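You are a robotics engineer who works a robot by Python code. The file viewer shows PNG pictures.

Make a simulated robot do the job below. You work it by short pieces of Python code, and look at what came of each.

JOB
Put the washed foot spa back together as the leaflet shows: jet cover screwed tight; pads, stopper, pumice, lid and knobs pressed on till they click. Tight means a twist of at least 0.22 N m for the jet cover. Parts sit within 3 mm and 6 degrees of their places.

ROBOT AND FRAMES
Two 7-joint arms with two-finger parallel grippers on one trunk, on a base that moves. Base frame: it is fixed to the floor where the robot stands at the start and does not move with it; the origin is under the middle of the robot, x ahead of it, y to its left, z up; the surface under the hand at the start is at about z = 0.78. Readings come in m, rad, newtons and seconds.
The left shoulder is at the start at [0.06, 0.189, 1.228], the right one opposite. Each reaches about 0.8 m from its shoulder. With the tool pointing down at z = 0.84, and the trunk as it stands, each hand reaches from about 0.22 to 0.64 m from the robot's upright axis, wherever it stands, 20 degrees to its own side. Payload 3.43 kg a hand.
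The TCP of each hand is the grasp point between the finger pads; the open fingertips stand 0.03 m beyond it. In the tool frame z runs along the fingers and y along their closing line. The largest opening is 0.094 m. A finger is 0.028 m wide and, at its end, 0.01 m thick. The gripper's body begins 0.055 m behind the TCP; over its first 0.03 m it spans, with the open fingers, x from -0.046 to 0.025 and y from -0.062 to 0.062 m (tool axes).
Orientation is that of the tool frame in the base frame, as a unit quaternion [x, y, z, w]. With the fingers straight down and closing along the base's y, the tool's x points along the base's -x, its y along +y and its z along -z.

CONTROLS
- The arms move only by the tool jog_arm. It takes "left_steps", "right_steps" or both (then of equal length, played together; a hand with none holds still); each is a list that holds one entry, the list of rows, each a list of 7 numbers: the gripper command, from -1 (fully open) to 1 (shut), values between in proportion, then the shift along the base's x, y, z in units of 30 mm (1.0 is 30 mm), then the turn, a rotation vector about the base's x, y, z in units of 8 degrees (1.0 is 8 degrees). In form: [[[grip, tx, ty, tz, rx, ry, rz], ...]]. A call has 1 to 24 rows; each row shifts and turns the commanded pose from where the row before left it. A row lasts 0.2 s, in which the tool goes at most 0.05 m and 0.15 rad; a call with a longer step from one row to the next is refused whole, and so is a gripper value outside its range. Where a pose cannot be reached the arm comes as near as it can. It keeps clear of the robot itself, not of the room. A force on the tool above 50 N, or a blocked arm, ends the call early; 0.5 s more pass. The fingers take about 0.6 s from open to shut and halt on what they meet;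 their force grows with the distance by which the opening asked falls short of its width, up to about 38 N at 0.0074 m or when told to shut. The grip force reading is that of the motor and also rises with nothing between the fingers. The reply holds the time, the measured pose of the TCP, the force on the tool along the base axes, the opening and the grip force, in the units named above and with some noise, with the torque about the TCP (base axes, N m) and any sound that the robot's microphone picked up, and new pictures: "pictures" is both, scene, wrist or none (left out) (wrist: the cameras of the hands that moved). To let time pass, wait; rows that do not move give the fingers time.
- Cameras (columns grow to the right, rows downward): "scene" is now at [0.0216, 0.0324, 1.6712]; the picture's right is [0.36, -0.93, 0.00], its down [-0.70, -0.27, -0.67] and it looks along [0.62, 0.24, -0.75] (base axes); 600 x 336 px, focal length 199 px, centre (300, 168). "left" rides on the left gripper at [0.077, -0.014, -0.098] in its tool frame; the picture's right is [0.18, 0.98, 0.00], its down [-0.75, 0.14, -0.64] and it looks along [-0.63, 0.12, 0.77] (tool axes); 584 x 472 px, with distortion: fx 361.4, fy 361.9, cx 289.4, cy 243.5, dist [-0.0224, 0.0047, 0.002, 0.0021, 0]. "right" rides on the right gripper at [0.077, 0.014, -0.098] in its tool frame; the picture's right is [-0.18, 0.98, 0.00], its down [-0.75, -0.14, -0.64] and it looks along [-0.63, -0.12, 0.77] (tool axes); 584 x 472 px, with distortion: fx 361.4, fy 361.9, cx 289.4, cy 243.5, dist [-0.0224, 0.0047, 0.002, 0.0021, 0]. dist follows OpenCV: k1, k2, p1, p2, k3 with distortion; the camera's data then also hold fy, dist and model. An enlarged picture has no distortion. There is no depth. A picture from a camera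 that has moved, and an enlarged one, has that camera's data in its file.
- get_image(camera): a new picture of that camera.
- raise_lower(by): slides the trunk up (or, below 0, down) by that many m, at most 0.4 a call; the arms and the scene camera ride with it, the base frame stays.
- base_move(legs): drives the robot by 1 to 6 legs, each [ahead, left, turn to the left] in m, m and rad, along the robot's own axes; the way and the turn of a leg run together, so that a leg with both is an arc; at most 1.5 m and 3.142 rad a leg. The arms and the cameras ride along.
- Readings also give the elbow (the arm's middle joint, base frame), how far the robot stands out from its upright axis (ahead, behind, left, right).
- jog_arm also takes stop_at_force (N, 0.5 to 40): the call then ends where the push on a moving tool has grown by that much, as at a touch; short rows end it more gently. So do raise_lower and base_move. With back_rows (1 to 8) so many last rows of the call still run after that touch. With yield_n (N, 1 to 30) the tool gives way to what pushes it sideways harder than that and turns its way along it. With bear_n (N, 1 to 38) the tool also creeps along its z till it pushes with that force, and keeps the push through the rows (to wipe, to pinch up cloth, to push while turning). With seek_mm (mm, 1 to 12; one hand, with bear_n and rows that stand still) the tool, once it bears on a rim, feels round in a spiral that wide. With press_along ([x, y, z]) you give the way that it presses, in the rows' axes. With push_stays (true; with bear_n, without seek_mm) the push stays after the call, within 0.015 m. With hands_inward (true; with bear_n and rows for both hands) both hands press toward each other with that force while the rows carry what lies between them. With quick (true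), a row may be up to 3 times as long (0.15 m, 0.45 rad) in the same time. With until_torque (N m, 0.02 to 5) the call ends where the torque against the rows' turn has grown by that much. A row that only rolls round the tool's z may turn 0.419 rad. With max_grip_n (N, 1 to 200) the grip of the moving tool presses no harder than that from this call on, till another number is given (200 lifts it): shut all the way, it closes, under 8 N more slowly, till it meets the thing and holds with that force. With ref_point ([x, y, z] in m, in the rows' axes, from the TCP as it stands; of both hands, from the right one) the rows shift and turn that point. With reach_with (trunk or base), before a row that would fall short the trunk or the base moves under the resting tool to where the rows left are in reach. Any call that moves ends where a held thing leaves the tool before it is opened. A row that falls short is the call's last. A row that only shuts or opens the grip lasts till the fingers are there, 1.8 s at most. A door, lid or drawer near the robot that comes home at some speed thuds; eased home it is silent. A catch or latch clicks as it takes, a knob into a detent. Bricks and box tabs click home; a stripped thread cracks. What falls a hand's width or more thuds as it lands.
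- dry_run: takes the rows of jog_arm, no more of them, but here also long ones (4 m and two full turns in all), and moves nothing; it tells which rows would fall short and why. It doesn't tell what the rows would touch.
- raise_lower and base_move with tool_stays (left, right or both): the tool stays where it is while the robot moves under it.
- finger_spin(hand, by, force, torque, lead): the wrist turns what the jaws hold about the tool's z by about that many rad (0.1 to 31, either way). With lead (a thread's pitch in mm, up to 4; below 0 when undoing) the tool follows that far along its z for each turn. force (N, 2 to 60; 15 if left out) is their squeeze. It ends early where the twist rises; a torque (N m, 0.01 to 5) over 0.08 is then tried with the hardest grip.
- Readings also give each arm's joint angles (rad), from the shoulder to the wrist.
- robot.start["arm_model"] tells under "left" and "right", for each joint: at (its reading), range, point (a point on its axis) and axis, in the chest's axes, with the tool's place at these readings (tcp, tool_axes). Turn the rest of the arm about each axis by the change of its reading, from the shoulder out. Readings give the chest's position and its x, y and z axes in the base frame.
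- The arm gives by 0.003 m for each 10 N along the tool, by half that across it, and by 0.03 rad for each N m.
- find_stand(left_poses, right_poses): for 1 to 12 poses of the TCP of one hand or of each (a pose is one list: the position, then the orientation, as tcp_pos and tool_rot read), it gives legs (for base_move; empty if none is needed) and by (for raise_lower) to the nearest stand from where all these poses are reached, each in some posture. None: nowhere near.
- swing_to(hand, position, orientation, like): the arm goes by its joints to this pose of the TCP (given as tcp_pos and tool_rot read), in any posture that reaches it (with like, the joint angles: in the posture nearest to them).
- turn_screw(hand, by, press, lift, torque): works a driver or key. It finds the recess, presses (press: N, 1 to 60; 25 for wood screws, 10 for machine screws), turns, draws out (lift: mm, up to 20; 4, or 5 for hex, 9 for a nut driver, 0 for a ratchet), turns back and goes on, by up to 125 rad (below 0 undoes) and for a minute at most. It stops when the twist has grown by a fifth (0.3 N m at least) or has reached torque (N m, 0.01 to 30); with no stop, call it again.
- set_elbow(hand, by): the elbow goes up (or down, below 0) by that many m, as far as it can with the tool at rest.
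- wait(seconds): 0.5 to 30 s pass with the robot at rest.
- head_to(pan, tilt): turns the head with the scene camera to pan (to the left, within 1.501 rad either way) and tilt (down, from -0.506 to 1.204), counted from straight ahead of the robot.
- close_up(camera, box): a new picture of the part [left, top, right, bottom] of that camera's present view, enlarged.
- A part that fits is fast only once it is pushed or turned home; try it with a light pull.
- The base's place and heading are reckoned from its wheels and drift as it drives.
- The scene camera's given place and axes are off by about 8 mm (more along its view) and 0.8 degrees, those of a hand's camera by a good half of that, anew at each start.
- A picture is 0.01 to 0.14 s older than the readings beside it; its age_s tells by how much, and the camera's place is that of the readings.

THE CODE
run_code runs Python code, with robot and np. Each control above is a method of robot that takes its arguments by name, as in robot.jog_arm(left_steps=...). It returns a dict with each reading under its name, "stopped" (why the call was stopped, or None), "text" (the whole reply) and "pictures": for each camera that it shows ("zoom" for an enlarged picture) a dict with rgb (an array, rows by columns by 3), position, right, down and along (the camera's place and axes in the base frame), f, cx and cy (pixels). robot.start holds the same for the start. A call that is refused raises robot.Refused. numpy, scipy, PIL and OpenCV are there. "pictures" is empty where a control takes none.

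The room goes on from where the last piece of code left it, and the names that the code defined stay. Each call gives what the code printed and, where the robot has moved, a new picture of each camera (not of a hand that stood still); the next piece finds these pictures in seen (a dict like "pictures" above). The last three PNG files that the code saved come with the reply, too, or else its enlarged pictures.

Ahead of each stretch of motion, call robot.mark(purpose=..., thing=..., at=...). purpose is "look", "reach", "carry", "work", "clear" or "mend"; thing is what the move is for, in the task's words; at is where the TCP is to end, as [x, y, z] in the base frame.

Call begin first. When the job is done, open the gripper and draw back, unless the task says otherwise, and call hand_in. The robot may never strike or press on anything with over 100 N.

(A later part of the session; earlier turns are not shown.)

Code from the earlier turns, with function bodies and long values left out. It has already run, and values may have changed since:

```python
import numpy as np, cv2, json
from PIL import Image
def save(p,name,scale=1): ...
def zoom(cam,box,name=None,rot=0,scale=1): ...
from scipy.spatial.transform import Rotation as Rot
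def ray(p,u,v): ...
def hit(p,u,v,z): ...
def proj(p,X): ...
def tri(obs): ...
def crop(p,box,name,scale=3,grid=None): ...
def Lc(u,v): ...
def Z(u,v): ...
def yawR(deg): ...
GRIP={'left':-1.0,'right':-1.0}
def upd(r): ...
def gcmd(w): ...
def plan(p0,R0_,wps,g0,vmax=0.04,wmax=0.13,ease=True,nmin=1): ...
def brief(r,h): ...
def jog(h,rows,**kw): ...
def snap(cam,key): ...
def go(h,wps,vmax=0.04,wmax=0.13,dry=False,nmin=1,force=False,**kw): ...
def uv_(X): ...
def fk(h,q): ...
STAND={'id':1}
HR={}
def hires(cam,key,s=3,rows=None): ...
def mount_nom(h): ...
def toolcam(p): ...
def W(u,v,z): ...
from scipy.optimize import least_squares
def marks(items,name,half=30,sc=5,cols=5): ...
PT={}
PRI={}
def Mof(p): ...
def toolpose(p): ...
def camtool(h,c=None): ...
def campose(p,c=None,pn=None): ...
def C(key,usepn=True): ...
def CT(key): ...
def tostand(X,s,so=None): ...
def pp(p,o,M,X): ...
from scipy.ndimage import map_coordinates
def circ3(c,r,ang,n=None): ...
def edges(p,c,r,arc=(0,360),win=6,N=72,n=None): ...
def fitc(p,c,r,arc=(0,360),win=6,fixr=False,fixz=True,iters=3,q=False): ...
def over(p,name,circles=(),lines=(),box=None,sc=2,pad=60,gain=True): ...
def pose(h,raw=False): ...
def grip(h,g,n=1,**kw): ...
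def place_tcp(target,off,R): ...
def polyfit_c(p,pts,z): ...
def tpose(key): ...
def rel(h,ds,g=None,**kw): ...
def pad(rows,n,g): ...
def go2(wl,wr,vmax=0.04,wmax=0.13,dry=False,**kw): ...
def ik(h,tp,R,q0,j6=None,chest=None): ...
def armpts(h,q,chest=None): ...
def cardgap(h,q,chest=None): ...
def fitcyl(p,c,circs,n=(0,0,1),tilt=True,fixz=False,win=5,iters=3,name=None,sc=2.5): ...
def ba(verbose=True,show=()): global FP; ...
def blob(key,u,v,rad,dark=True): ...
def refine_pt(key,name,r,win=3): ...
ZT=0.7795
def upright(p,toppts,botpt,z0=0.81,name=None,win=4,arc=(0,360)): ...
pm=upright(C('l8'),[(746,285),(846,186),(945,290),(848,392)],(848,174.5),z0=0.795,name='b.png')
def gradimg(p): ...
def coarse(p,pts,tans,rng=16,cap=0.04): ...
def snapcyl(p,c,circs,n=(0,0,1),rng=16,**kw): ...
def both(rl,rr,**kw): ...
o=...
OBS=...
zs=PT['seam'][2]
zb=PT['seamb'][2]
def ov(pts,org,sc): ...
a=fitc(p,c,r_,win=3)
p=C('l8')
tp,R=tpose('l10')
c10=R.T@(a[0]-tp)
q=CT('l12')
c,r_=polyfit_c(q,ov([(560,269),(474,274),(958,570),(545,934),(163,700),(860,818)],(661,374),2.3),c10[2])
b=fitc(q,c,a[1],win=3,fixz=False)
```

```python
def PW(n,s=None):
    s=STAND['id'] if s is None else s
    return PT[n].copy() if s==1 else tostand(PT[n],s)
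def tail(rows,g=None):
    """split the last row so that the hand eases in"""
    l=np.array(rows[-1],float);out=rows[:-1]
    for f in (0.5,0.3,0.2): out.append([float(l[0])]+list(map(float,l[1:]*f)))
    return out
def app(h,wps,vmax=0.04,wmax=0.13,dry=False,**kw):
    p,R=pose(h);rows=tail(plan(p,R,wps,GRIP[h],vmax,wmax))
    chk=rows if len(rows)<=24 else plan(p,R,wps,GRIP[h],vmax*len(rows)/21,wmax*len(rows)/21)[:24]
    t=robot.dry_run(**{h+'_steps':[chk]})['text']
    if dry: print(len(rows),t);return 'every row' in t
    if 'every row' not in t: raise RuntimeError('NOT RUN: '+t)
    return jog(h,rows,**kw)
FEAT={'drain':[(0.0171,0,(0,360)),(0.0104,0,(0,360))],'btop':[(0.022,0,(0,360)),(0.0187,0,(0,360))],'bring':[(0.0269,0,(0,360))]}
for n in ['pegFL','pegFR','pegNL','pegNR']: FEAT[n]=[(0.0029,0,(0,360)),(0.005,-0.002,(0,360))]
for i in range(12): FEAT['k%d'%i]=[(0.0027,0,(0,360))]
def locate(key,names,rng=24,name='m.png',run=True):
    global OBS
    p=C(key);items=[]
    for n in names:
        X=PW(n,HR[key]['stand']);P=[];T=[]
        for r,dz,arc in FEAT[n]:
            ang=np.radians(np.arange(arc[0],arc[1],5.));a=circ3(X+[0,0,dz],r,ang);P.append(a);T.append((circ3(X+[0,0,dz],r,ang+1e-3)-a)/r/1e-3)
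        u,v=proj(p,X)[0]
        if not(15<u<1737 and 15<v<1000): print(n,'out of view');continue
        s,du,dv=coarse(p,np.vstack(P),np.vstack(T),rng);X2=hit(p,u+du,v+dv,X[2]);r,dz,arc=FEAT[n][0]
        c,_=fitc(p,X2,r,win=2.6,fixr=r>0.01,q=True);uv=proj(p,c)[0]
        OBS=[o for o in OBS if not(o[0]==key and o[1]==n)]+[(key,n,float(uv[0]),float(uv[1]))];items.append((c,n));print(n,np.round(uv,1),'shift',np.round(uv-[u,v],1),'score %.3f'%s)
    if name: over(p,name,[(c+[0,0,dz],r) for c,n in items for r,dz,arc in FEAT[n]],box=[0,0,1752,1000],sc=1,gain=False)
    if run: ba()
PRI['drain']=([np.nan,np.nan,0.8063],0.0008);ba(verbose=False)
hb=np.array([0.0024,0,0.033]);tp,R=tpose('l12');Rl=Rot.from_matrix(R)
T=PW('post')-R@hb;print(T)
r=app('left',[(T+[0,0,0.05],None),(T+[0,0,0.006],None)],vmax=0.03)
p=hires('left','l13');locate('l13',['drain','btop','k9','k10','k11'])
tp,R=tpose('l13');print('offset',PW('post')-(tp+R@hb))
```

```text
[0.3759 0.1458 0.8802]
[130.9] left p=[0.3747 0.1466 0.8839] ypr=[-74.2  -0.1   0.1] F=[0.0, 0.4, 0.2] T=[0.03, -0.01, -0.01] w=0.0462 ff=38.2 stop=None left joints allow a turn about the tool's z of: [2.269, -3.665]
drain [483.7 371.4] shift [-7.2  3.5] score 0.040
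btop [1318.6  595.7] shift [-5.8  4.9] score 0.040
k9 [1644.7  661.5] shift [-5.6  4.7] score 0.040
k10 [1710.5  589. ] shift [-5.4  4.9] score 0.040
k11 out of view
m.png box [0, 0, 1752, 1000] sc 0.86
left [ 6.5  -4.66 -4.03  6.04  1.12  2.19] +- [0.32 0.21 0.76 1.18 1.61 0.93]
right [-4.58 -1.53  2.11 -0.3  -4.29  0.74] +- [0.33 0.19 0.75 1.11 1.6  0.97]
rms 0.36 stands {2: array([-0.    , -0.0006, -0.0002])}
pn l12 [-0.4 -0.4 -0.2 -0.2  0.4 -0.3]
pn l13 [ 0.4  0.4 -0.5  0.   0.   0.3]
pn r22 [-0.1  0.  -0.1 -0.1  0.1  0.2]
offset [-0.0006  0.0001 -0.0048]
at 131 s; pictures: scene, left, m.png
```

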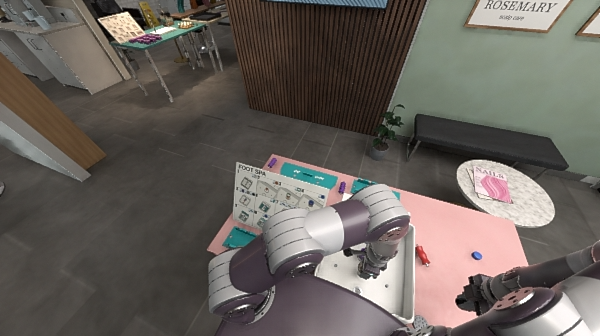

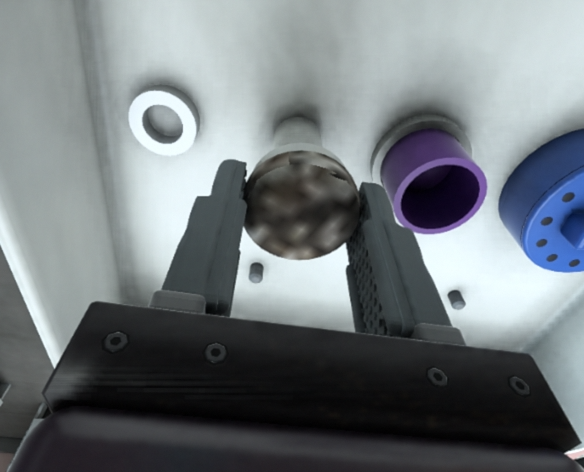

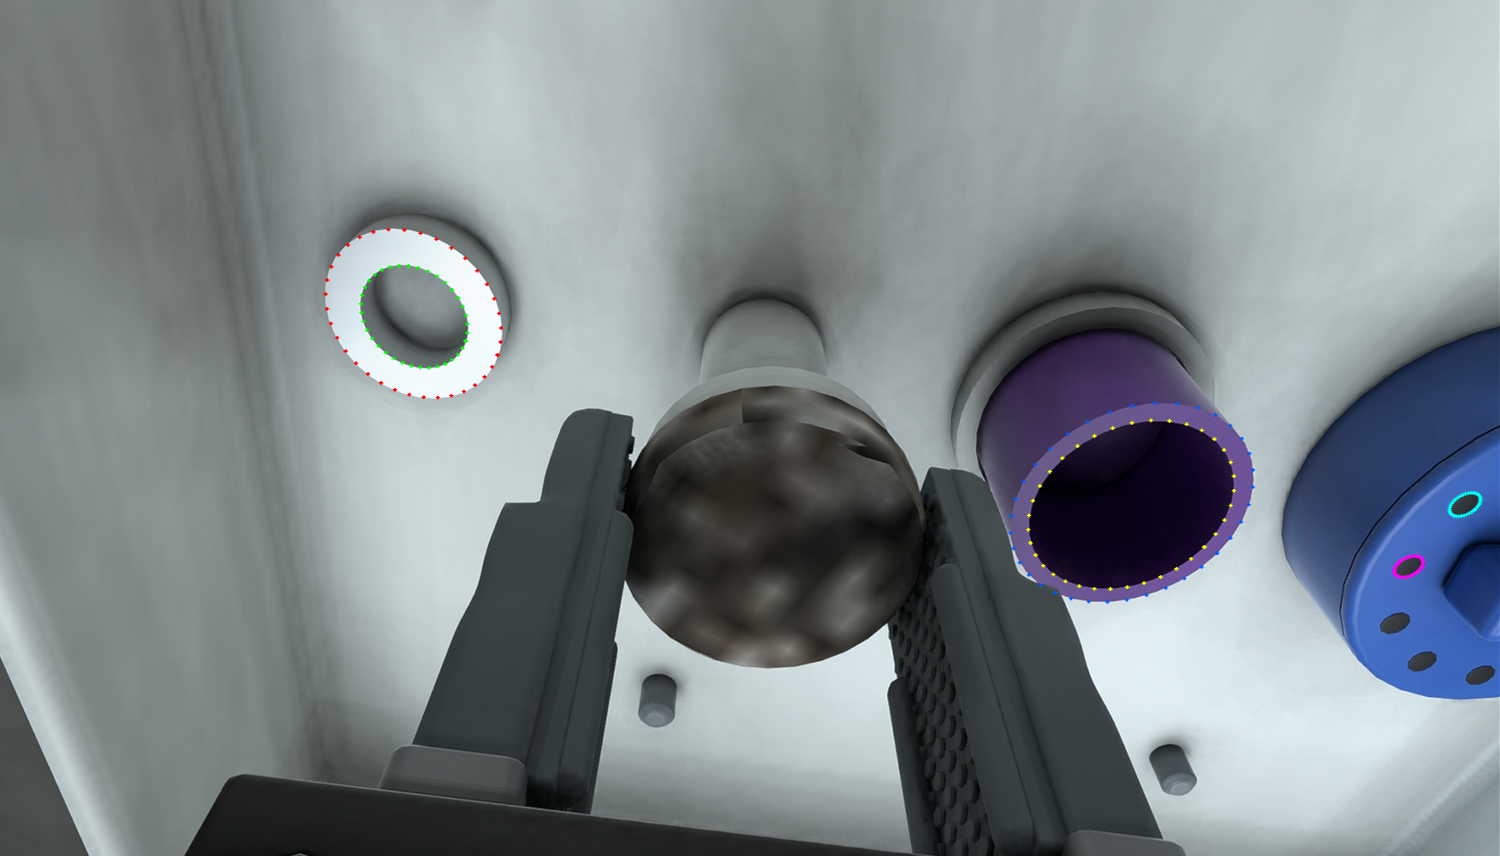

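```python
robot.mark(purpose='work',thing='pumice',at=[0.375,0.146,0.871])
z0_=tp[2]
r=rel('left',[[-0.0006,0.0001,-0.002]]+[[0,0,-0.002]]*9,stop_at_force=10)
print(pose('left')[0][2]-z0_)
```

```text
[133.4] left p=[0.3745 0.1453 0.8727] ypr=[-74.1  -0.    0.3] F=[-0.7, -1.9, -0.6] T=[0.03, -0.09, -0.01] w=0.0462 ff=37.9 stop=stopped in row 10 (left hand): the force on the tool changed by as much as was asked; the commanded pose now lies on the row's line, as far along as the tool got left joints allow a turn about the tool's z of: [2.269, -3.665] | heard: snap | stopped in row 10 (left hand): the force on the tool changed by as much as was asked; the commanded pose now lies on the row's line, as far along as the tool got
-0.0137285189490719
at 133 s; pictures: scene, left
```

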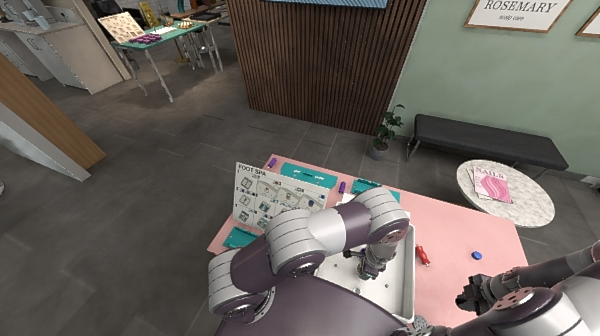

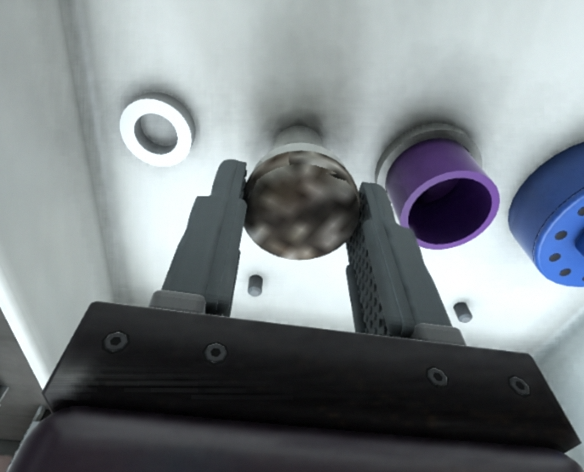

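```python
r=rel('left',[[0,0,0.0012],[0,0,0],[0,0,0],[0,0,0]]);print(r.get('left_mean force'))
```

```text
[134.2] left p=[0.3744 0.1453 0.8727] ypr=[-74.1  -0.    0.3] F=[2.3, -0.7, -4.2] T=[0.03, -0.09, -0.01] w=0.0462 ff=38.4 stop=None left joints allow a turn about the tool's z of: [2.269, -3.665]
[1.69, -1.57, -3.48]
at 134 s; pictures: scene
```

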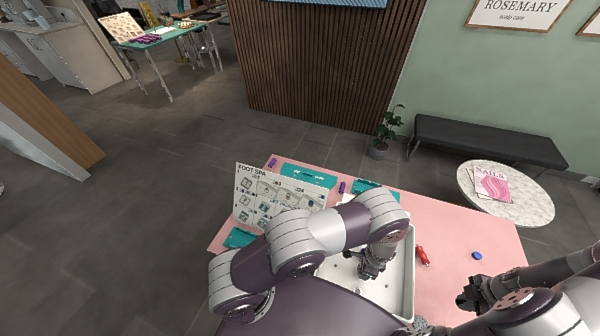

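```python
def go2(wl,wr,vl=0.04,vr=0.04,wmax=0.135,dl=0,dr=0,dry=False,**kw):
    rl=[[GRIP['left'],0,0,0,0,0,0]]*dl+tail(plan(*pose('left'),wl,GRIP['left'],vl,wmax));rr=[[GRIP['right'],0,0,0,0,0,0]]*dr+tail(plan(*pose('right'),wr,GRIP['right'],vr,wmax));n=max(len(rl),len(rr))
    rl=pad(rl,n,0);rr=pad(rr,n,0)
    def thin(rows):
        A=np.array(rows,float)
        if len(A)%2: A=np.vstack([A,np.r_[A[-1,0],np.zeros(6)]])
        return [[float(A[i+1,0])]+list(map(float,A[i,1:]+A[i+1,1:])) for i in range(0,len(A),2)]
    t=robot.dry_run(left_steps=[rl if n<=24 else thin(rl)],right_steps=[rr if n<=24 else thin(rr)])['text']
    if dry: print(n,t);return 'every row' in t
    if 'every row' not in t: raise RuntimeError('NOT RUN: '+t)
    for i in range(0,n,24):
        r=both(rl[i:i+24],rr[i:i+24],**kw)
        if r['stopped']: break
    return r
q=CT('r22');sc_,sn_=snapcyl(q,[-0.0005,0,0.032],[(0.0165,0.004,(-40,40)),(0.0165,0.0005,(-40,40)),(0.0077,0,(-60,60)),(0.0077,-0.0172,(120,240))],tilt=False,name='b.png',sc=3.5)
Rr=yawR(161);hs=sc_+[0,0,0.013];T=PW('drain')-Rr.apply(hs);print(T)
pl,_=pose('left')
wl=[([pl[0],pl[1],0.945],None,None),(W(0.385,0.14,0.975),None,None),(W(0.385,0.45,0.975),None,gcmd(0.04)),(W(0.39,0.535,0.94),yawR(-74),gcmd(0.03))]
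wr=[(W(0.35,-0.06,0.975),yawR(145),None),(T+[0,0,0.085],Rr,None),(T+[0,0,0.007],None,None)]
if go2(wl,wr,dr=2,vr=0.03,dry=True):
    robot.mark(purpose='clear',thing='pumice',at=[0.375,0.146,0.945])
    r=grip('left',gcmd(0.059))
    robot.mark(purpose='carry',thing='stopper (right hand); left hand reaches for the foot plate',at=list(map(float,T)))
    r=go2(wl,wr,dr=2,vr=0.03)
    p=hires('left','l14');save(p,'a.png');p=hires('right','r23');save(p,'c.png');print(r['left_joint angles'],r['right_joint angles'])
```

```text
coarse 0 -5 0.037
cyl [-0.0006  0.      0.0331] tilt deg [-0. -0.] inl 1.00 86
b.png box [693, 342, 1057, 713] sc 2.96
[0.3079 0.1265 0.8524]
18 every row is in reach
[135.7] left p=[0.3746 0.1445 0.8724] ypr=[-74.1   0.    0.3] F=[0.0, 0.4, -0.1] T=[0.04, -0.02, 0.01] w=0.0595 ff=0.1 stop=None left joints allow a turn about the tool's z of: [2.269, -3.665]
[140.8] left p=[0.228  0.6242 0.9432] ypr=[-74.1  -0.1  -0.1] F=[-0.5, -0.3, 0.1] T=[-0.02, -0.05, 0.0] w=0.0306 ff=0.1 stop=None left joints allow a turn about the tool's z of: [0.698, -5.236] | right joints allow a turn about the tool's z of: [5.411, -1.222]
[140.8] right p=[0.3063 0.1266 0.859 ] ypr=[161.    0.    0.1] F=[-0.5, -1.4, -0.3] T=[-0.03, -0.05, 0.01] w=0.0142 ff=37.4 stop=None left joints allow a turn about the tool's z of: [0.698, -5.236] | right joints allow a turn about the tool's z of: [5.411, -1.222]
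[0.696, 0.433, 0.714, 1.824, 0.003, 0.173, -2.283] [-0.415, 0.044, 1.649, 1.496, -0.023, -0.047, -2.08]
at 141 s; pictures: scene, right, left, b.png, a.png, c.png
```

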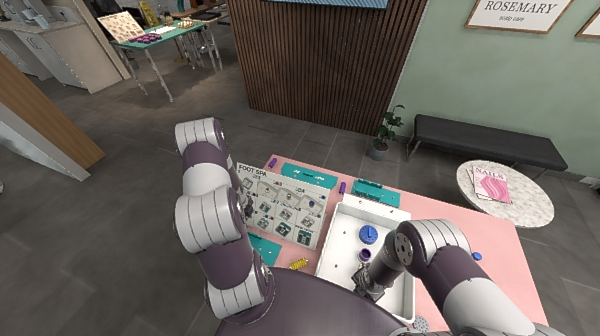

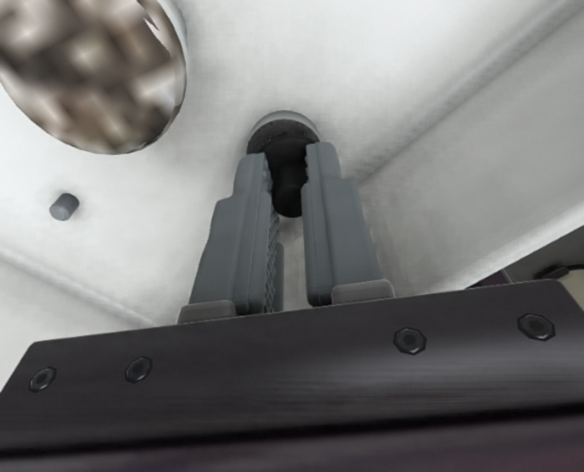

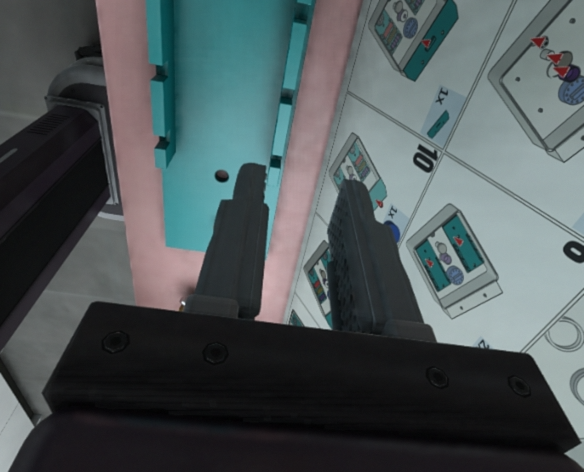

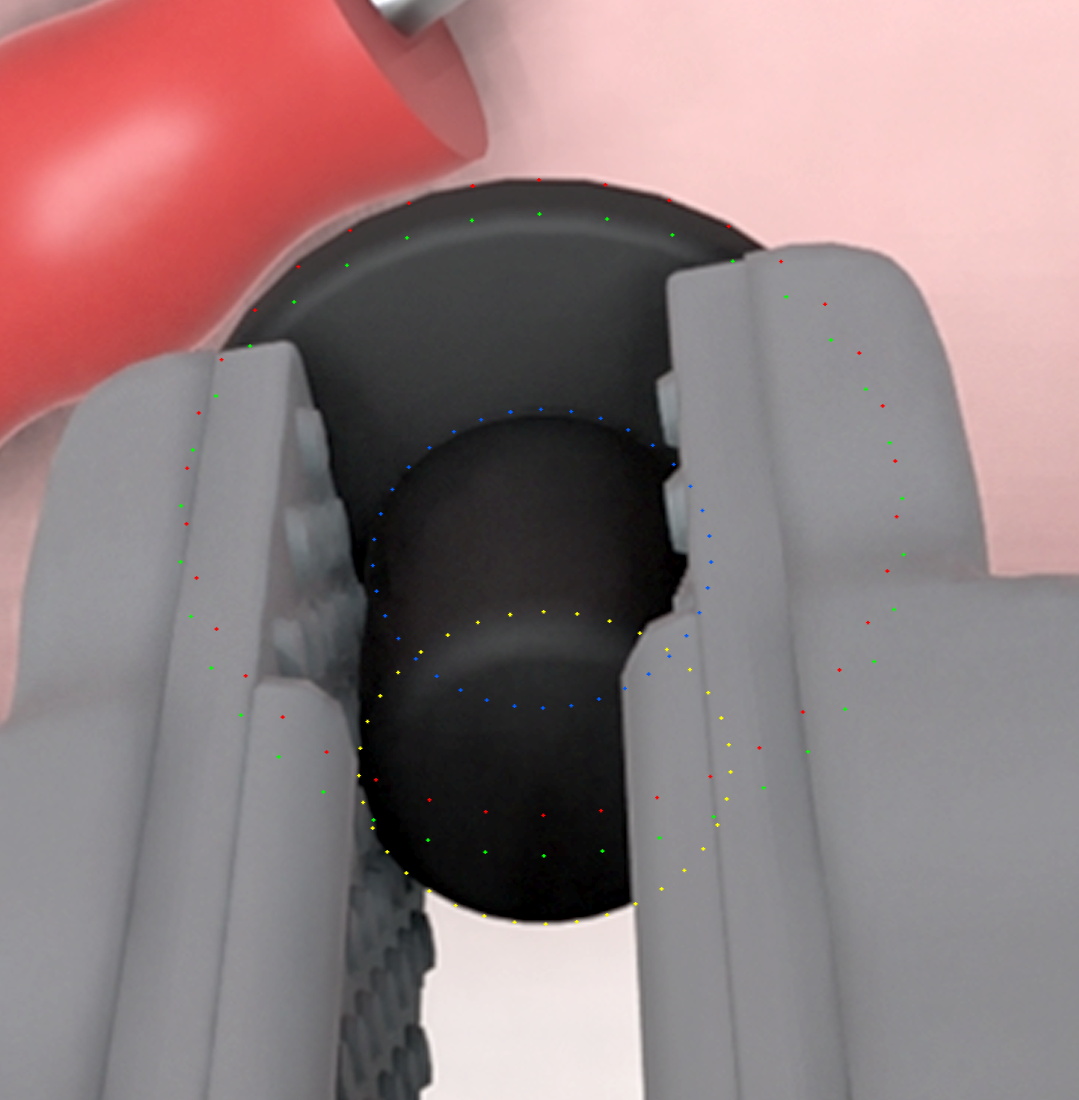

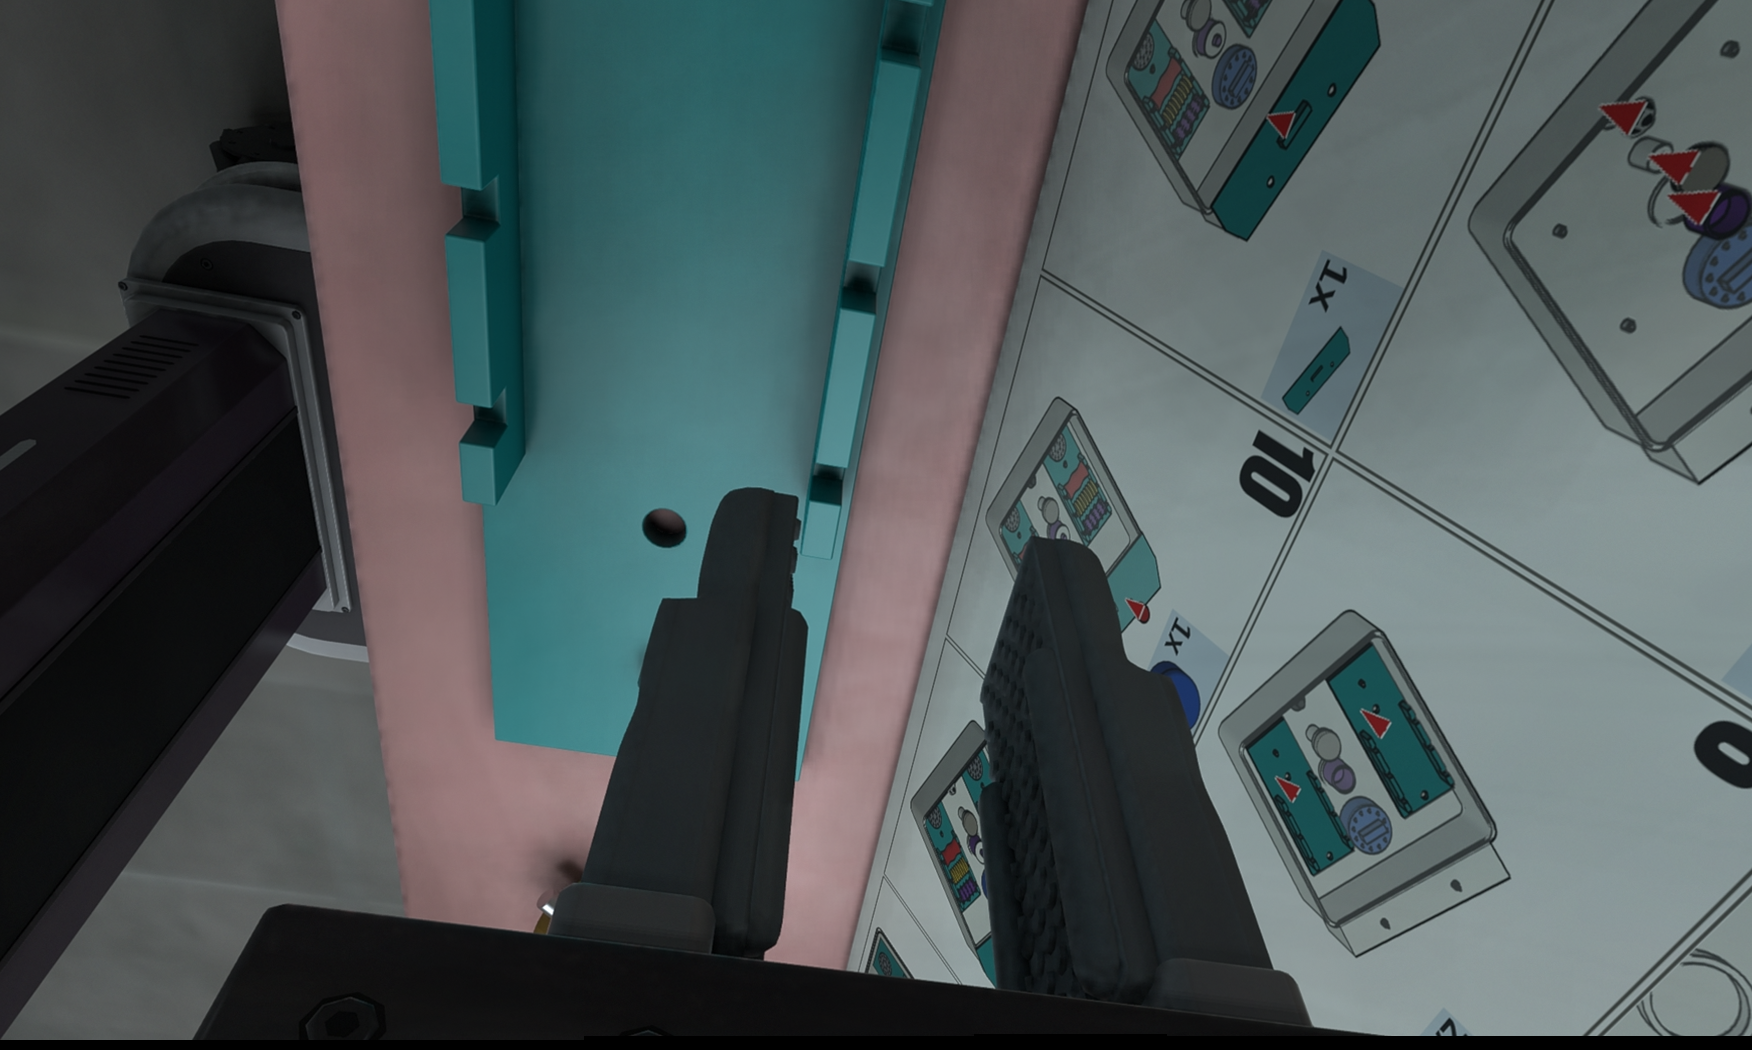

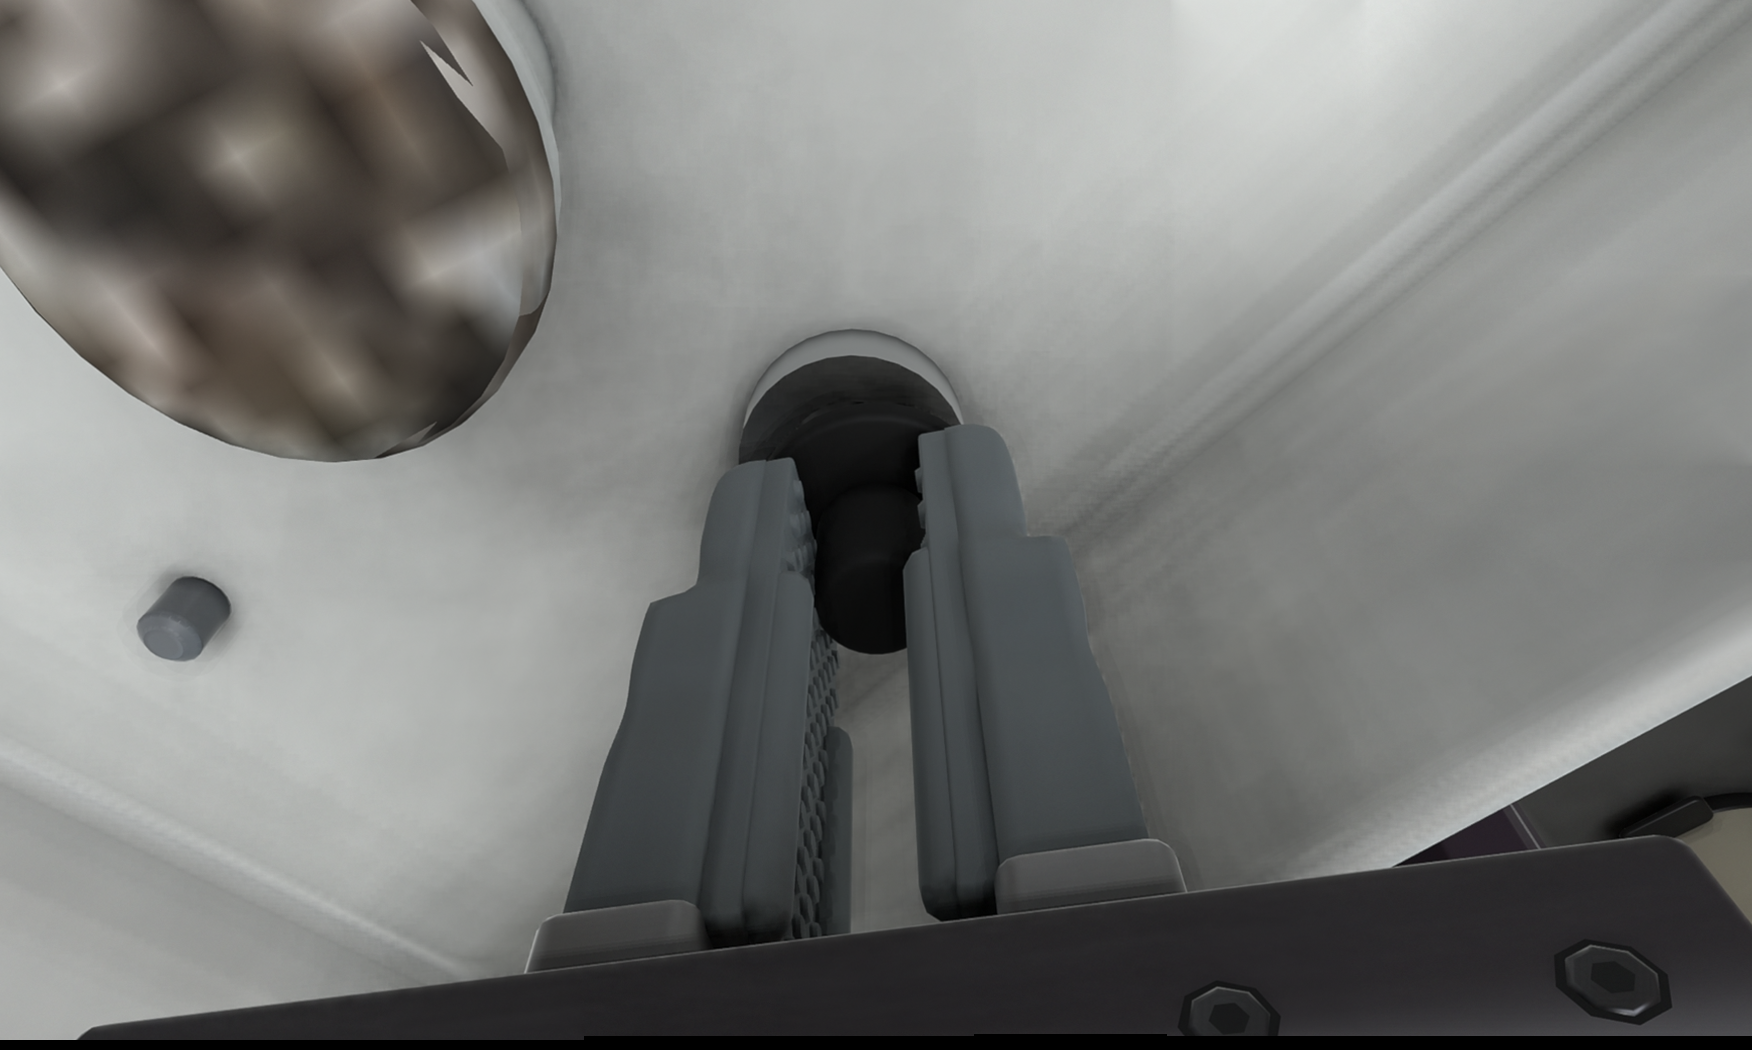

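```python
q=CT('r23');tp,R=toolpose(HR['r23']);c0=R.T@(PW('drain')-tp);print(c0)
dc,_=snapcyl(q,c0,[(0.0171,0,(-55,75)),(0.0171,0.008,(-50,60))],tilt=False,fixz=True,name='a.png',sc=3.5,rng=24)
p=C('r23');c,_=fitc(p,hit(p,163,640,0.8115),0.0029,win=3)
OBS+=[('r23','drain',*proj(q,dc)[0]),('r23','pegNL',*proj(p,c)[0])]
ba(show=('pegNL','drain'));tp,R=tpose('r23');print(R.T@(PW('drain')-tp),hs)
marks([('r23','pegNL',*np.round(proj(p,c)[0],1)),('r17','pegNL',11,393)],'b.png',cols=2)
```

```text
[-0.0002 -0.0011  0.0524]
coarse -14 4 0.040
cyl [-0.0003 -0.0032  0.0524] tilt deg [0. 0.] inl 1.00 62
a.png box [677, 273, 1028, 627] sc 3.11
circle [0.3393 0.2396 0.8115] r 0.0030 n 52 inl 0.87 px [161.3 641.5]
left [ 6.35 -4.69 -3.25  5.62  1.64  2.28] +- [0.32 0.21 0.68 1.16 1.6  0.92]
right [-4.66 -1.6   2.88 -0.58 -4.17  0.42] +- [0.32 0.19 0.67 1.1  1.6  0.95]
rms 0.36 stands {2: array([ 0.0007, -0.0003,  0.0002])}
pegNL [0.3377 0.2406 0.8101] [0.7 0.4 0.8]
drain [0.3072 0.1282 0.8072] [0.7 0.5 0.6]
pn l13 [ 0.6  0.6 -0.6  0.1 -0.1  0.3]
pn r23 [-0.5 -0.4  0.3  0.1  0.   0.3]
[ 0.0003 -0.003   0.0518] [-0.0006  0.      0.0461]
at 141 s; pictures: a.png, b.png
```

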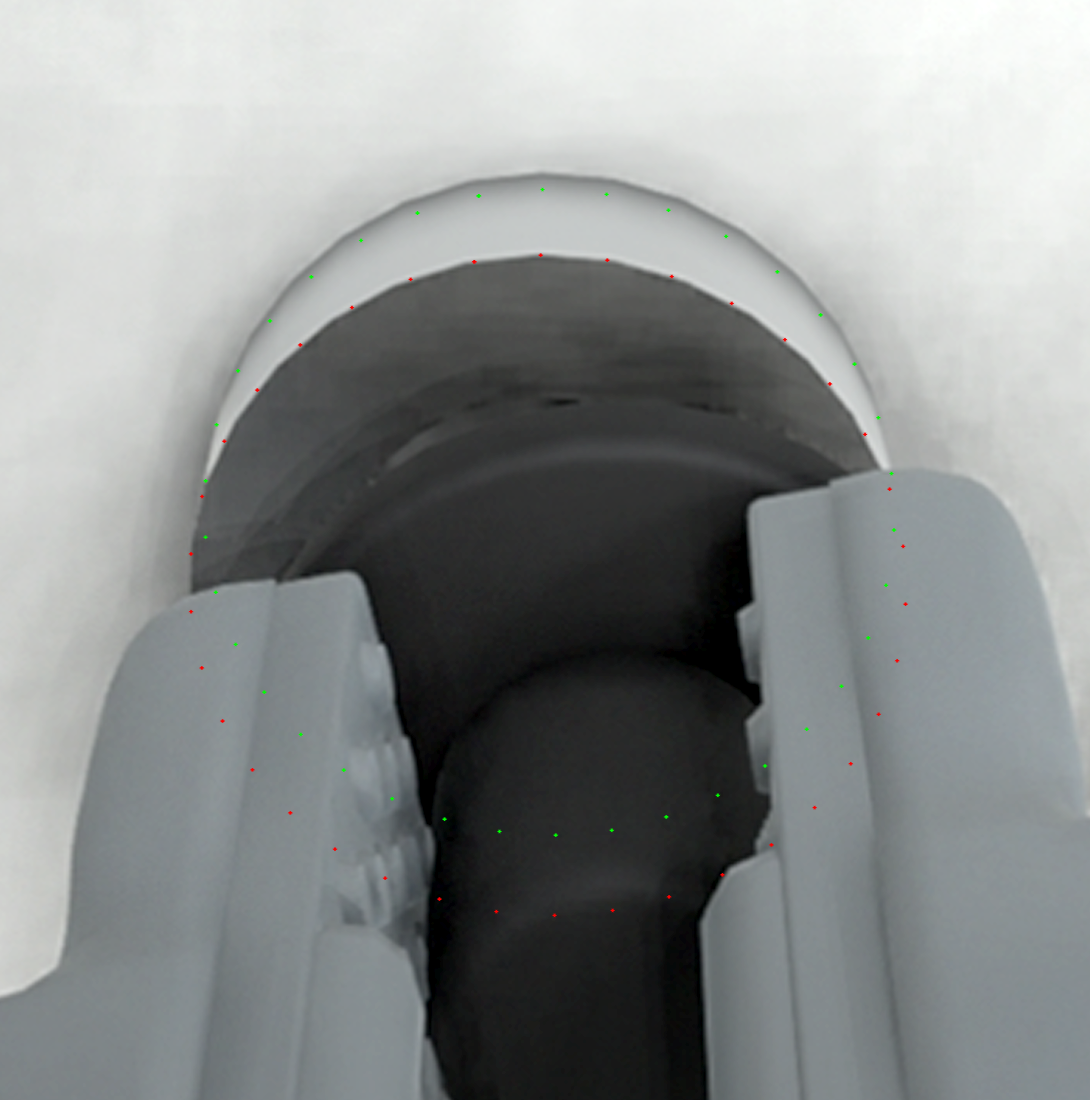

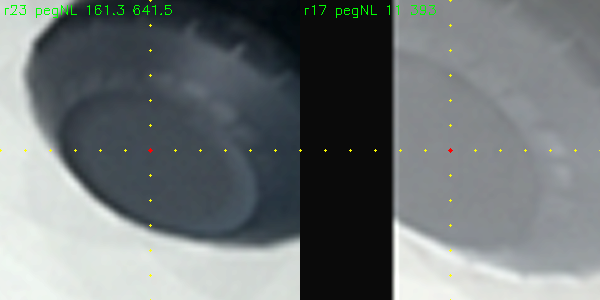

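```python
PRI.pop('drain');OBS=[o for o in OBS if o[1]!='pegNL']+[('r23','pegNL',162.8,643.4),('r17','pegNL',8.5,395)]
ba(show=('pegNL','drain'));tp,R=tpose('r23');dt=R.T@(PW('drain')-tp)
q=CT('r23');sc_,sn_=fitcyl(CT('r22'),sc_,[(0.0165,0.004,(-40,40)),(0.0165,0.0005,(-40,40)),(0.0077,0,(-60,60)),(0.0077,-0.0172,(120,240))],tilt=False,win=3)
print(dt,sc_)
d=R@np.array([dt[0]-sc_[0],dt[1]-sc_[1],0]);print(d)
robot.mark(purpose='work',thing='stopper',at=[0.308,0.127,0.845])
r=rel('right',[[d[0],d[1],-0.001]]+[[0,0,-0.002]]*10,stop_at_force=10)
print(pose('right')[0]-tp)
```

```text
left [ 6.41 -4.69 -3.91  5.73  1.19  2.12] +- [0.32 0.21 0.76 1.16 1.61 0.92]
right [-4.64 -1.56  2.21 -0.41 -4.28  0.6 ] +- [0.32 0.19 0.75 1.1  1.6  0.96]
rms 0.36 stands {2: array([ 0.0005, -0.0006, -0.0001])}
drain [0.3077 0.1285 0.809 ] [0.7 0.5 1.1]
pegNL [0.3375 0.2407 0.8115] [0.7 0.4 1. ]
pn l13 [ 0.7  0.4 -0.5 -0.1  0.   0.5]
pn r23 [-0.7  0.   0.4  0.1  0.1  0.1]
cyl [-0.0007 -0.      0.0333] tilt deg [-0. -0.] inl 1.00 90
[ 0.0008 -0.0029  0.05  ] [-0.0007 -0.      0.0333]
[ 0.0024  0.0022 -0.    ]
[143.2] right p=[0.3068 0.1271 0.8448] ypr=[160.9   0.    0.1] F=[-1.4, 2.4, -1.8] T=[-0.02, -0.03, -0.04] w=0.0144 ff=38.3 stop=stopped in row 9 (right hand): the force on the tool changed by as much as was asked; the commanded pose now lies on the row's line, as far along as the tool got right joints allow a turn about the tool's z of: [5.236, -1.047] | heard: snap | stopped in row 9 (right hand): the force on the tool changed by as much as was asked; the commanded pose now lies on the row's line, as far along as the tool got
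[ 0.0025  0.0019 -0.0143]
at 143 s; pictures: scene, right
```

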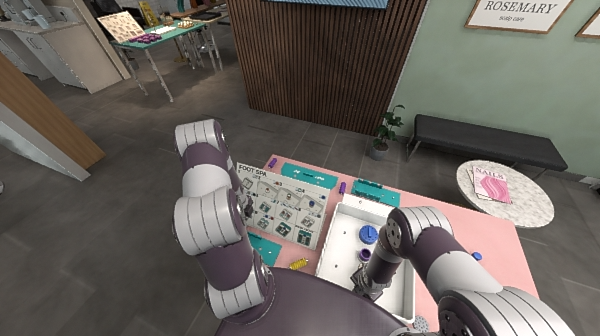

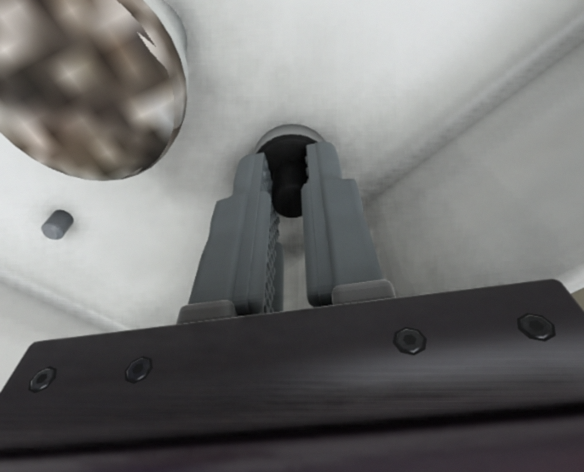

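```python
r=rel('right',[[0,0,0.0008],[0,0,0],[0,0,0],[0,0,0]]);print(r.get('right_mean force'))
h1=PT['p1h1'];zp=h1[2];print('plate top',zp,'pin',PT['p1pin'],'rail',PT['p1r1'],PT['p1r2'])
p=C('r1');h0=fitc(p,hit(p,1250,737,zp),0.0055,win=4)[0];fitc(p,h1,0.0055,win=4)
ex=(h0-h1);L=np.linalg.norm(ex);ex/=L;ey=np.cross([0,0,1],ex);print('hole dist',L,np.degrees(np.arctan2(ex[1],ex[0])))
def pf(X,h0=h0,ex=ex,ey=ey): return np.round([(X-h0)@ex,(X-h0)@ey,X[2]-h0[2]],4)
for n in ['p1pin','p1c1','p1r1','p1r2']: print(n,pf(PT[n]))
zr=PT['p1r1'][2]
p=C('r20')
for uv in [(1449,560),(1434,589),(1513,564),(1501,593),(1554,567),(1540,597),(1706,576),(1690,606),(1748,579)]: print(uv,pf(hit(p,*uv,zr)))
print(pf(hit(p,938,759,zp)))
p=C('r1')
for uv in [(1257,703),(1256,715),(1244,841),(1244,852)]: print(uv,pf(hit(p,*uv,zr)))
print(pf(hit(p,1272,809,zp)))
print('pegs',np.linalg.norm(PT['pegFL']-PT['pegNL']),np.linalg.norm(PT['pegFR']-PT['pegNR']),np.linalg.norm(PT['pegFL']-PT['pegFR']),[uv_(PT[n]) for n in ['pegFL','pegNL','pegFR','pegNR']])
o=[('l1','p2h0',782,187),('l1','p2h1',620,507),('l14','p2h1',664.5,528),('l14','a',465,499),('l14','b',496,504),('l14','c',441,183),('l14','d',481,188),('l14','e',850,262),('l14','f',884,267),('l14','g',817,463),('l14','h',846,467),('l14','i',495,739),('l14','j',881,60),('l14','k',920,66),('l14','l',840,309)]
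marks(o,'a.png')
```

```text
[144.0] right p=[0.3068 0.1271 0.8448] ypr=[160.9   0.    0.1] F=[-1.0, 2.5, -5.3] T=[0.05, -0.02, -0.02] w=0.0144 ff=38.2 stop=None right joints allow a turn about the tool's z of: [5.236, -1.047]
[-1.95, 2.69, -5.19]
plate top 0.7878105875556848 pin [0.8115 0.1762 0.7965] rail [0.7531 0.2259 0.8157] [0.8376 0.2486 0.8161]
circle [0.7594 0.3693 0.7878] r 0.0057 n 72 inl 0.97 px [1249.4  736.5]
circle [0.7992 0.2225 0.7878] r 0.0057 n 72 inl 0.97 px [912.3 775.6]
hole dist 0.15206204453860117 105.17434373655155
p1pin [-0.2     0.0003  0.0087]
p1c1 [-0.2366  0.0478  0.0001]
p1r1 [-0.1368  0.0436  0.0279]
p1r2 [-0.137  -0.0438  0.0283]
(1449, 560) [-0.1368  0.0437  0.0279]
(1434, 589) [-0.137   0.0362  0.0279]
(1513, 564) [-0.1224  0.0438  0.0279]
(1501, 593) [-0.1216  0.0363  0.0279]
(1554, 567) [-0.1131  0.0437  0.0279]
(1540, 597) [-0.1124  0.0359  0.0279]
(1706, 576) [-0.0785  0.0441  0.0279]
(1690, 606) [-0.0775  0.0362  0.0279]
(1748, 579) [-0.0688  0.044   0.0279]
[-0.2368 -0.0471  0.    ]
(1257, 703) [-0.0071  0.0432  0.0279]
(1256, 715) [-0.007   0.0368  0.0279]
(1244, 841) [-0.0072 -0.0374  0.0279]
(1244, 852) [-0.0068 -0.0447  0.0279]
[ 0.0135 -0.0479  0.    ]
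pegs 0.15178945036461508 0.1514130546128043 0.2001765342966106 [array([0.5428, 0.1383, 0.8106]), array([0.391 , 0.1376, 0.8115]), array([ 0.5425, -0.0619,  0.8111]), array([ 0.3911, -0.0614,  0.8116])]
at 144 s; pictures: scene, a.png
```

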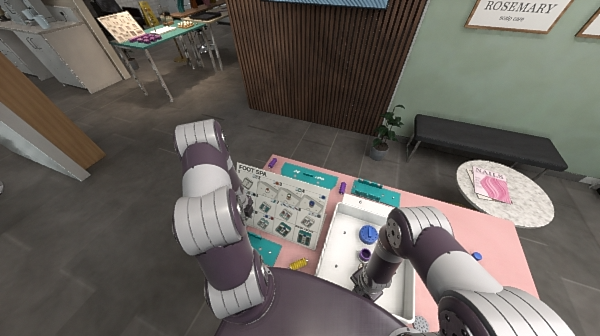

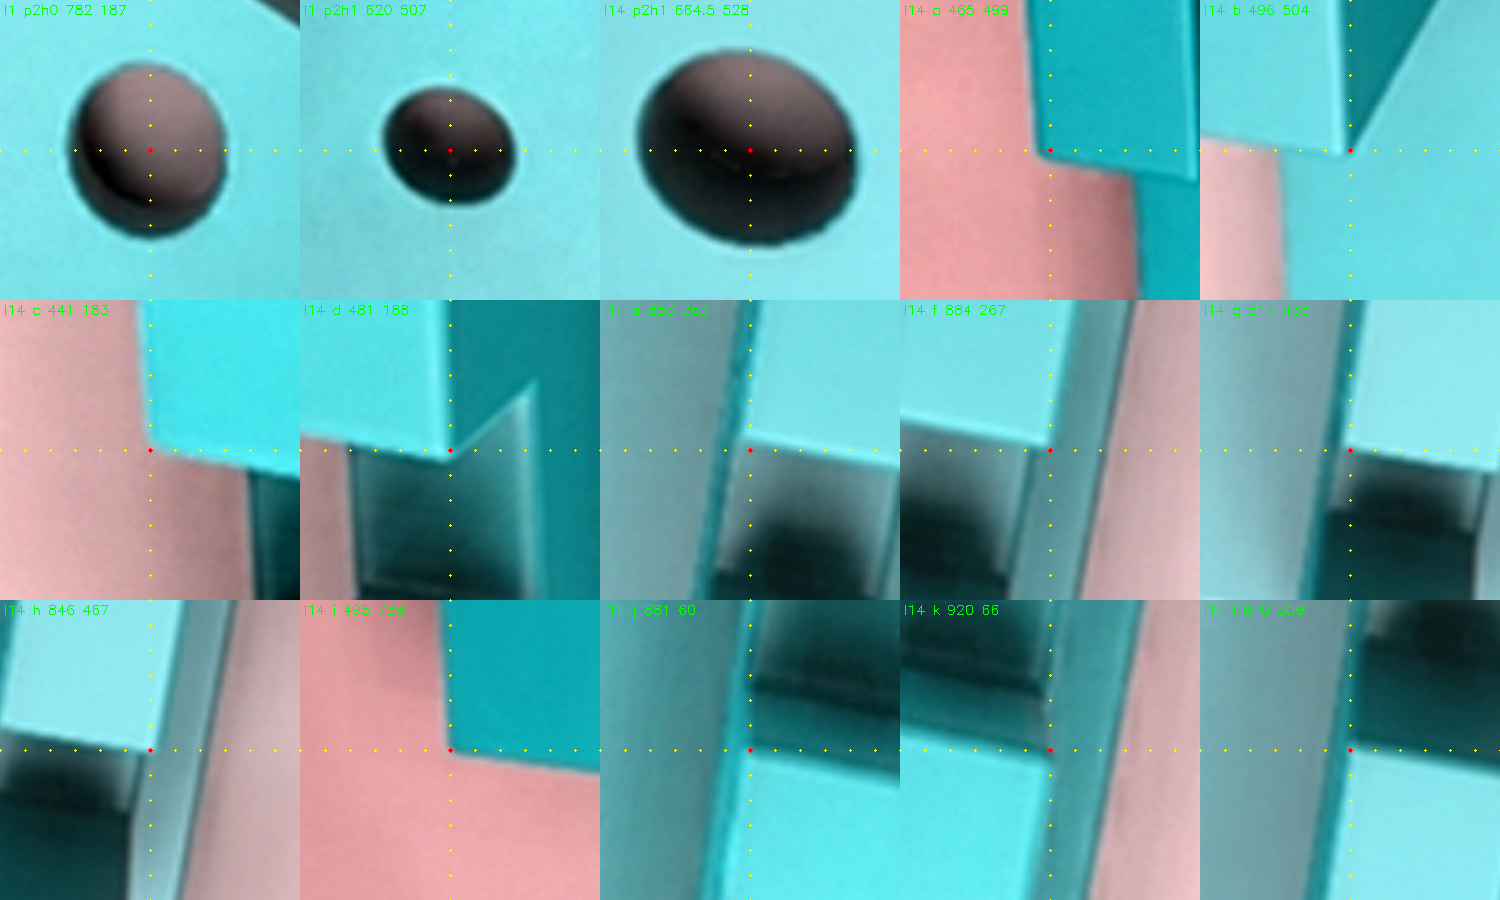

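```python
SLOT=[-0.0293,-0.0733,-0.1173];SW=0.0046;RH=0.028
SEGS=[(-0.007,SLOT[0]+SW),(SLOT[0]-SW,SLOT[1]+SW),(SLOT[1]-SW,SLOT[2]+SW),(SLOT[2]-SW,-0.137)]
def plate_lines():
    L=[]
    for s in (1,-1):
        for a,b in SEGS:
            y0,y1=0.036*s,0.044*s;L+=[((a,y0,RH),(b,y0,RH)),((a,y1,RH),(b,y1,RH)),((a,y0,RH),(a,y1,RH)),((b,y0,RH),(b,y1,RH))]
        L.append(((0.013,0.0475*s,0),(-0.237,0.0475*s,0)))
    L+=[((0.013,-0.0475,0),(0.013,0.0475,0)),((-0.237,-0.0475,0),(-0.237,0.0475,0))]
    return [np.array(l,float) for l in L]
def plate_pts():
    P=[];T=[]
    for l in plate_lines():
        d=l[1]-l[0];n=np.linalg.norm(d);k=max(3,int(n/0.006))
        for t in (np.arange(k)+0.75)/(k+0.5): P.append(l[0]+t*d);T.append(d/n)
    for x in (0,-0.152):
        for a in np.radians(np.arange(0,360,20.)): P.append([x+0.0057*np.cos(a),0.0057*np.sin(a),0]);T.append([-np.sin(a),np.cos(a),0])
    return np.array(P),np.array(T)
PP,PTn=plate_pts()
PBOX=[(np.array([-0.137,min(0.036*s,0.044*s),0]),np.array([-0.007,max(0.036*s,0.044*s),RH-0.0005])) for s in (1,-1)]
def occl(o,P,boxes):
    out=np.zeros(len(P),bool);D=o-P;D[np.abs(D)<1e-9]=1e-9
    for lo,hi in boxes:
        t0=(lo-P)/D;t1=(hi-P)/D;a=np.minimum(t0,t1).max(1);b=np.maximum(t0,t1).min(1);out|=(a<b)&(b>0.003)&(a<1)
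    return out
def teal(rgb): rgb=rgb.astype(float);return (rgb[...,1]>1.35*rgb[...,0]+4)&(rgb[...,2]>1.35*rgb[...,0]+4)
def fitmodel(p,t,Rm,P,T,boxes=(),colour=teal,free=(1,1,1,1,1,1),rng=20,name=None,lines=None,wins=(6,4,2.5,2.5),zs=None,box=None):
    """pose (t,Rm) of an edge model in the frame of camera p"""
    t=np.array(t,float);Rm=np.array(Rm,float);gx,gy=gradimg(p);H,Wd=gx.shape[:2];free=np.array(free,bool);cen=P.mean(0)
    def vis(t,Rm):
        X=t+P@Rm.T;a=proj(p,X);ok=(a[:,0]>12)&(a[:,0]<Wd-12)&(a[:,1]>12)&(a[:,1]<H-30)&((X-p['position'])@p['along']>0.02)&~occl(Rm.T@(p['position']-t),P,boxes);return ok
    if rng:
        ok=vis(t,Rm);X=(t+P@Rm.T)[ok];s,du,dv=coarse(p,X,(T@Rm.T)[ok],rng);c=X.mean(0);u,v=proj(p,c)[0];t=t+hit(p,u+du,v+dv,c[2])-c
    for win in wins:
        ok=vis(t,Rm);X=(t+P@Rm.T)[ok];Tw=(T@Rm.T)[ok];a=proj(p,X);tt=proj(p,X+Tw*1e-4)-a;nn=np.stack([tt[:,1],-tt[:,0]],1);nn/=np.linalg.norm(nn,axis=1)[:,None]
        s=np.arange(-win,win+0.01,0.25);xy=a[:,None]+s[None,:,None]*nn[:,None];co=[xy[...,1],xy[...,0]]
        g=np.linalg.norm(np.stack([map_coordinates(gx[...,k],co,order=1)*nn[:,:1]+map_coordinates(gy[...,k],co,order=1)*nn[:,1:] for k in range(3)],-1),axis=-1)*np.exp(-0.5*(s/(win*0.9))**2)
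        i=g.argmax(1);E=a+s[i][:,None]*nn;good=(i>0)&(i<len(s)-1)&(g.max(1)>0.008)
        if colour is not None:
            def col(q): q=np.round(q).astype(int);return colour(p['rgb'][np.clip(q[:,1],0,H-1),np.clip(q[:,0],0,Wd-1)])
            good&=col(E+3*nn)|col(E-3*nn)
        Pg=P[ok][good];E=E[good];nn=nn[good]
        def mk(y):
            x=np.zeros(6);x[free]=y;R2=Rot.from_rotvec(x[3:]).as_matrix()@Rm;return t+x[:3]+(Rm-R2)@cen,R2
        def res(y):
            t2,R2=mk(y);return ((proj(p,t2+Pg@R2.T)-E)*nn).sum(1)
        sol=least_squares(res,np.zeros(free.sum()),loss='cauchy',f_scale=0.7,x_scale=np.array([1e-3]*3+[1e-2]*3)[free]);t,Rm=mk(sol.x);e=np.abs(res(sol.x))
    print('model t',t,'ypr',np.round(Rot.from_matrix(Rm).as_euler('ZYX',degrees=True),2),'n',len(e),'of',ok.sum(),'inl %.2f'%(e<1).mean())
    if name:
        img=p['rgb'].copy()
        for q_ in proj(p,(t+P@Rm.T)[vis(t,Rm)]): cv2.circle(img,(int(q_[0]*16),int(q_[1]*16)),26,(255,0,0),-1,cv2.LINE_AA,4)
        if box: img=img[box[1]:box[3],box[0]:box[2]]
        Image.fromarray(img).save(name)
    return t,Rm
def Rz(d): return Rot.from_euler('z',d,degrees=True).as_matrix()
p=C('l1');a=hit(p,781.6,187,0.787);b=hit(p,619.8,506.4,0.787);an=np.degrees(np.arctan2(*(a-b)[1::-1]));print(a,an,np.linalg.norm(a-b))
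t1,R1_=fitmodel(p,a,Rz(an),PP,PTn,PBOX,free=(1,1,1,0,0,1))
p=C('l14');t2,R2_=fitmodel(p,t1,R1_,PP,PTn,PBOX,free=(1,1,1,0,0,1),name='a.png',box=(300,0,1100,850))
```

```text
[0.1574 0.689  0.787 ] 106.27376559977269 0.1526523698045609
model t [0.1572 0.6892 0.7882] ypr [106.32   0.     0.  ] n 192 of 237 inl 0.87
model t [0.1575 0.691  0.7887] ypr [106.24   0.     0.  ] n 145 of 168 inl 0.86
at 144 s; pictures: a.png
```

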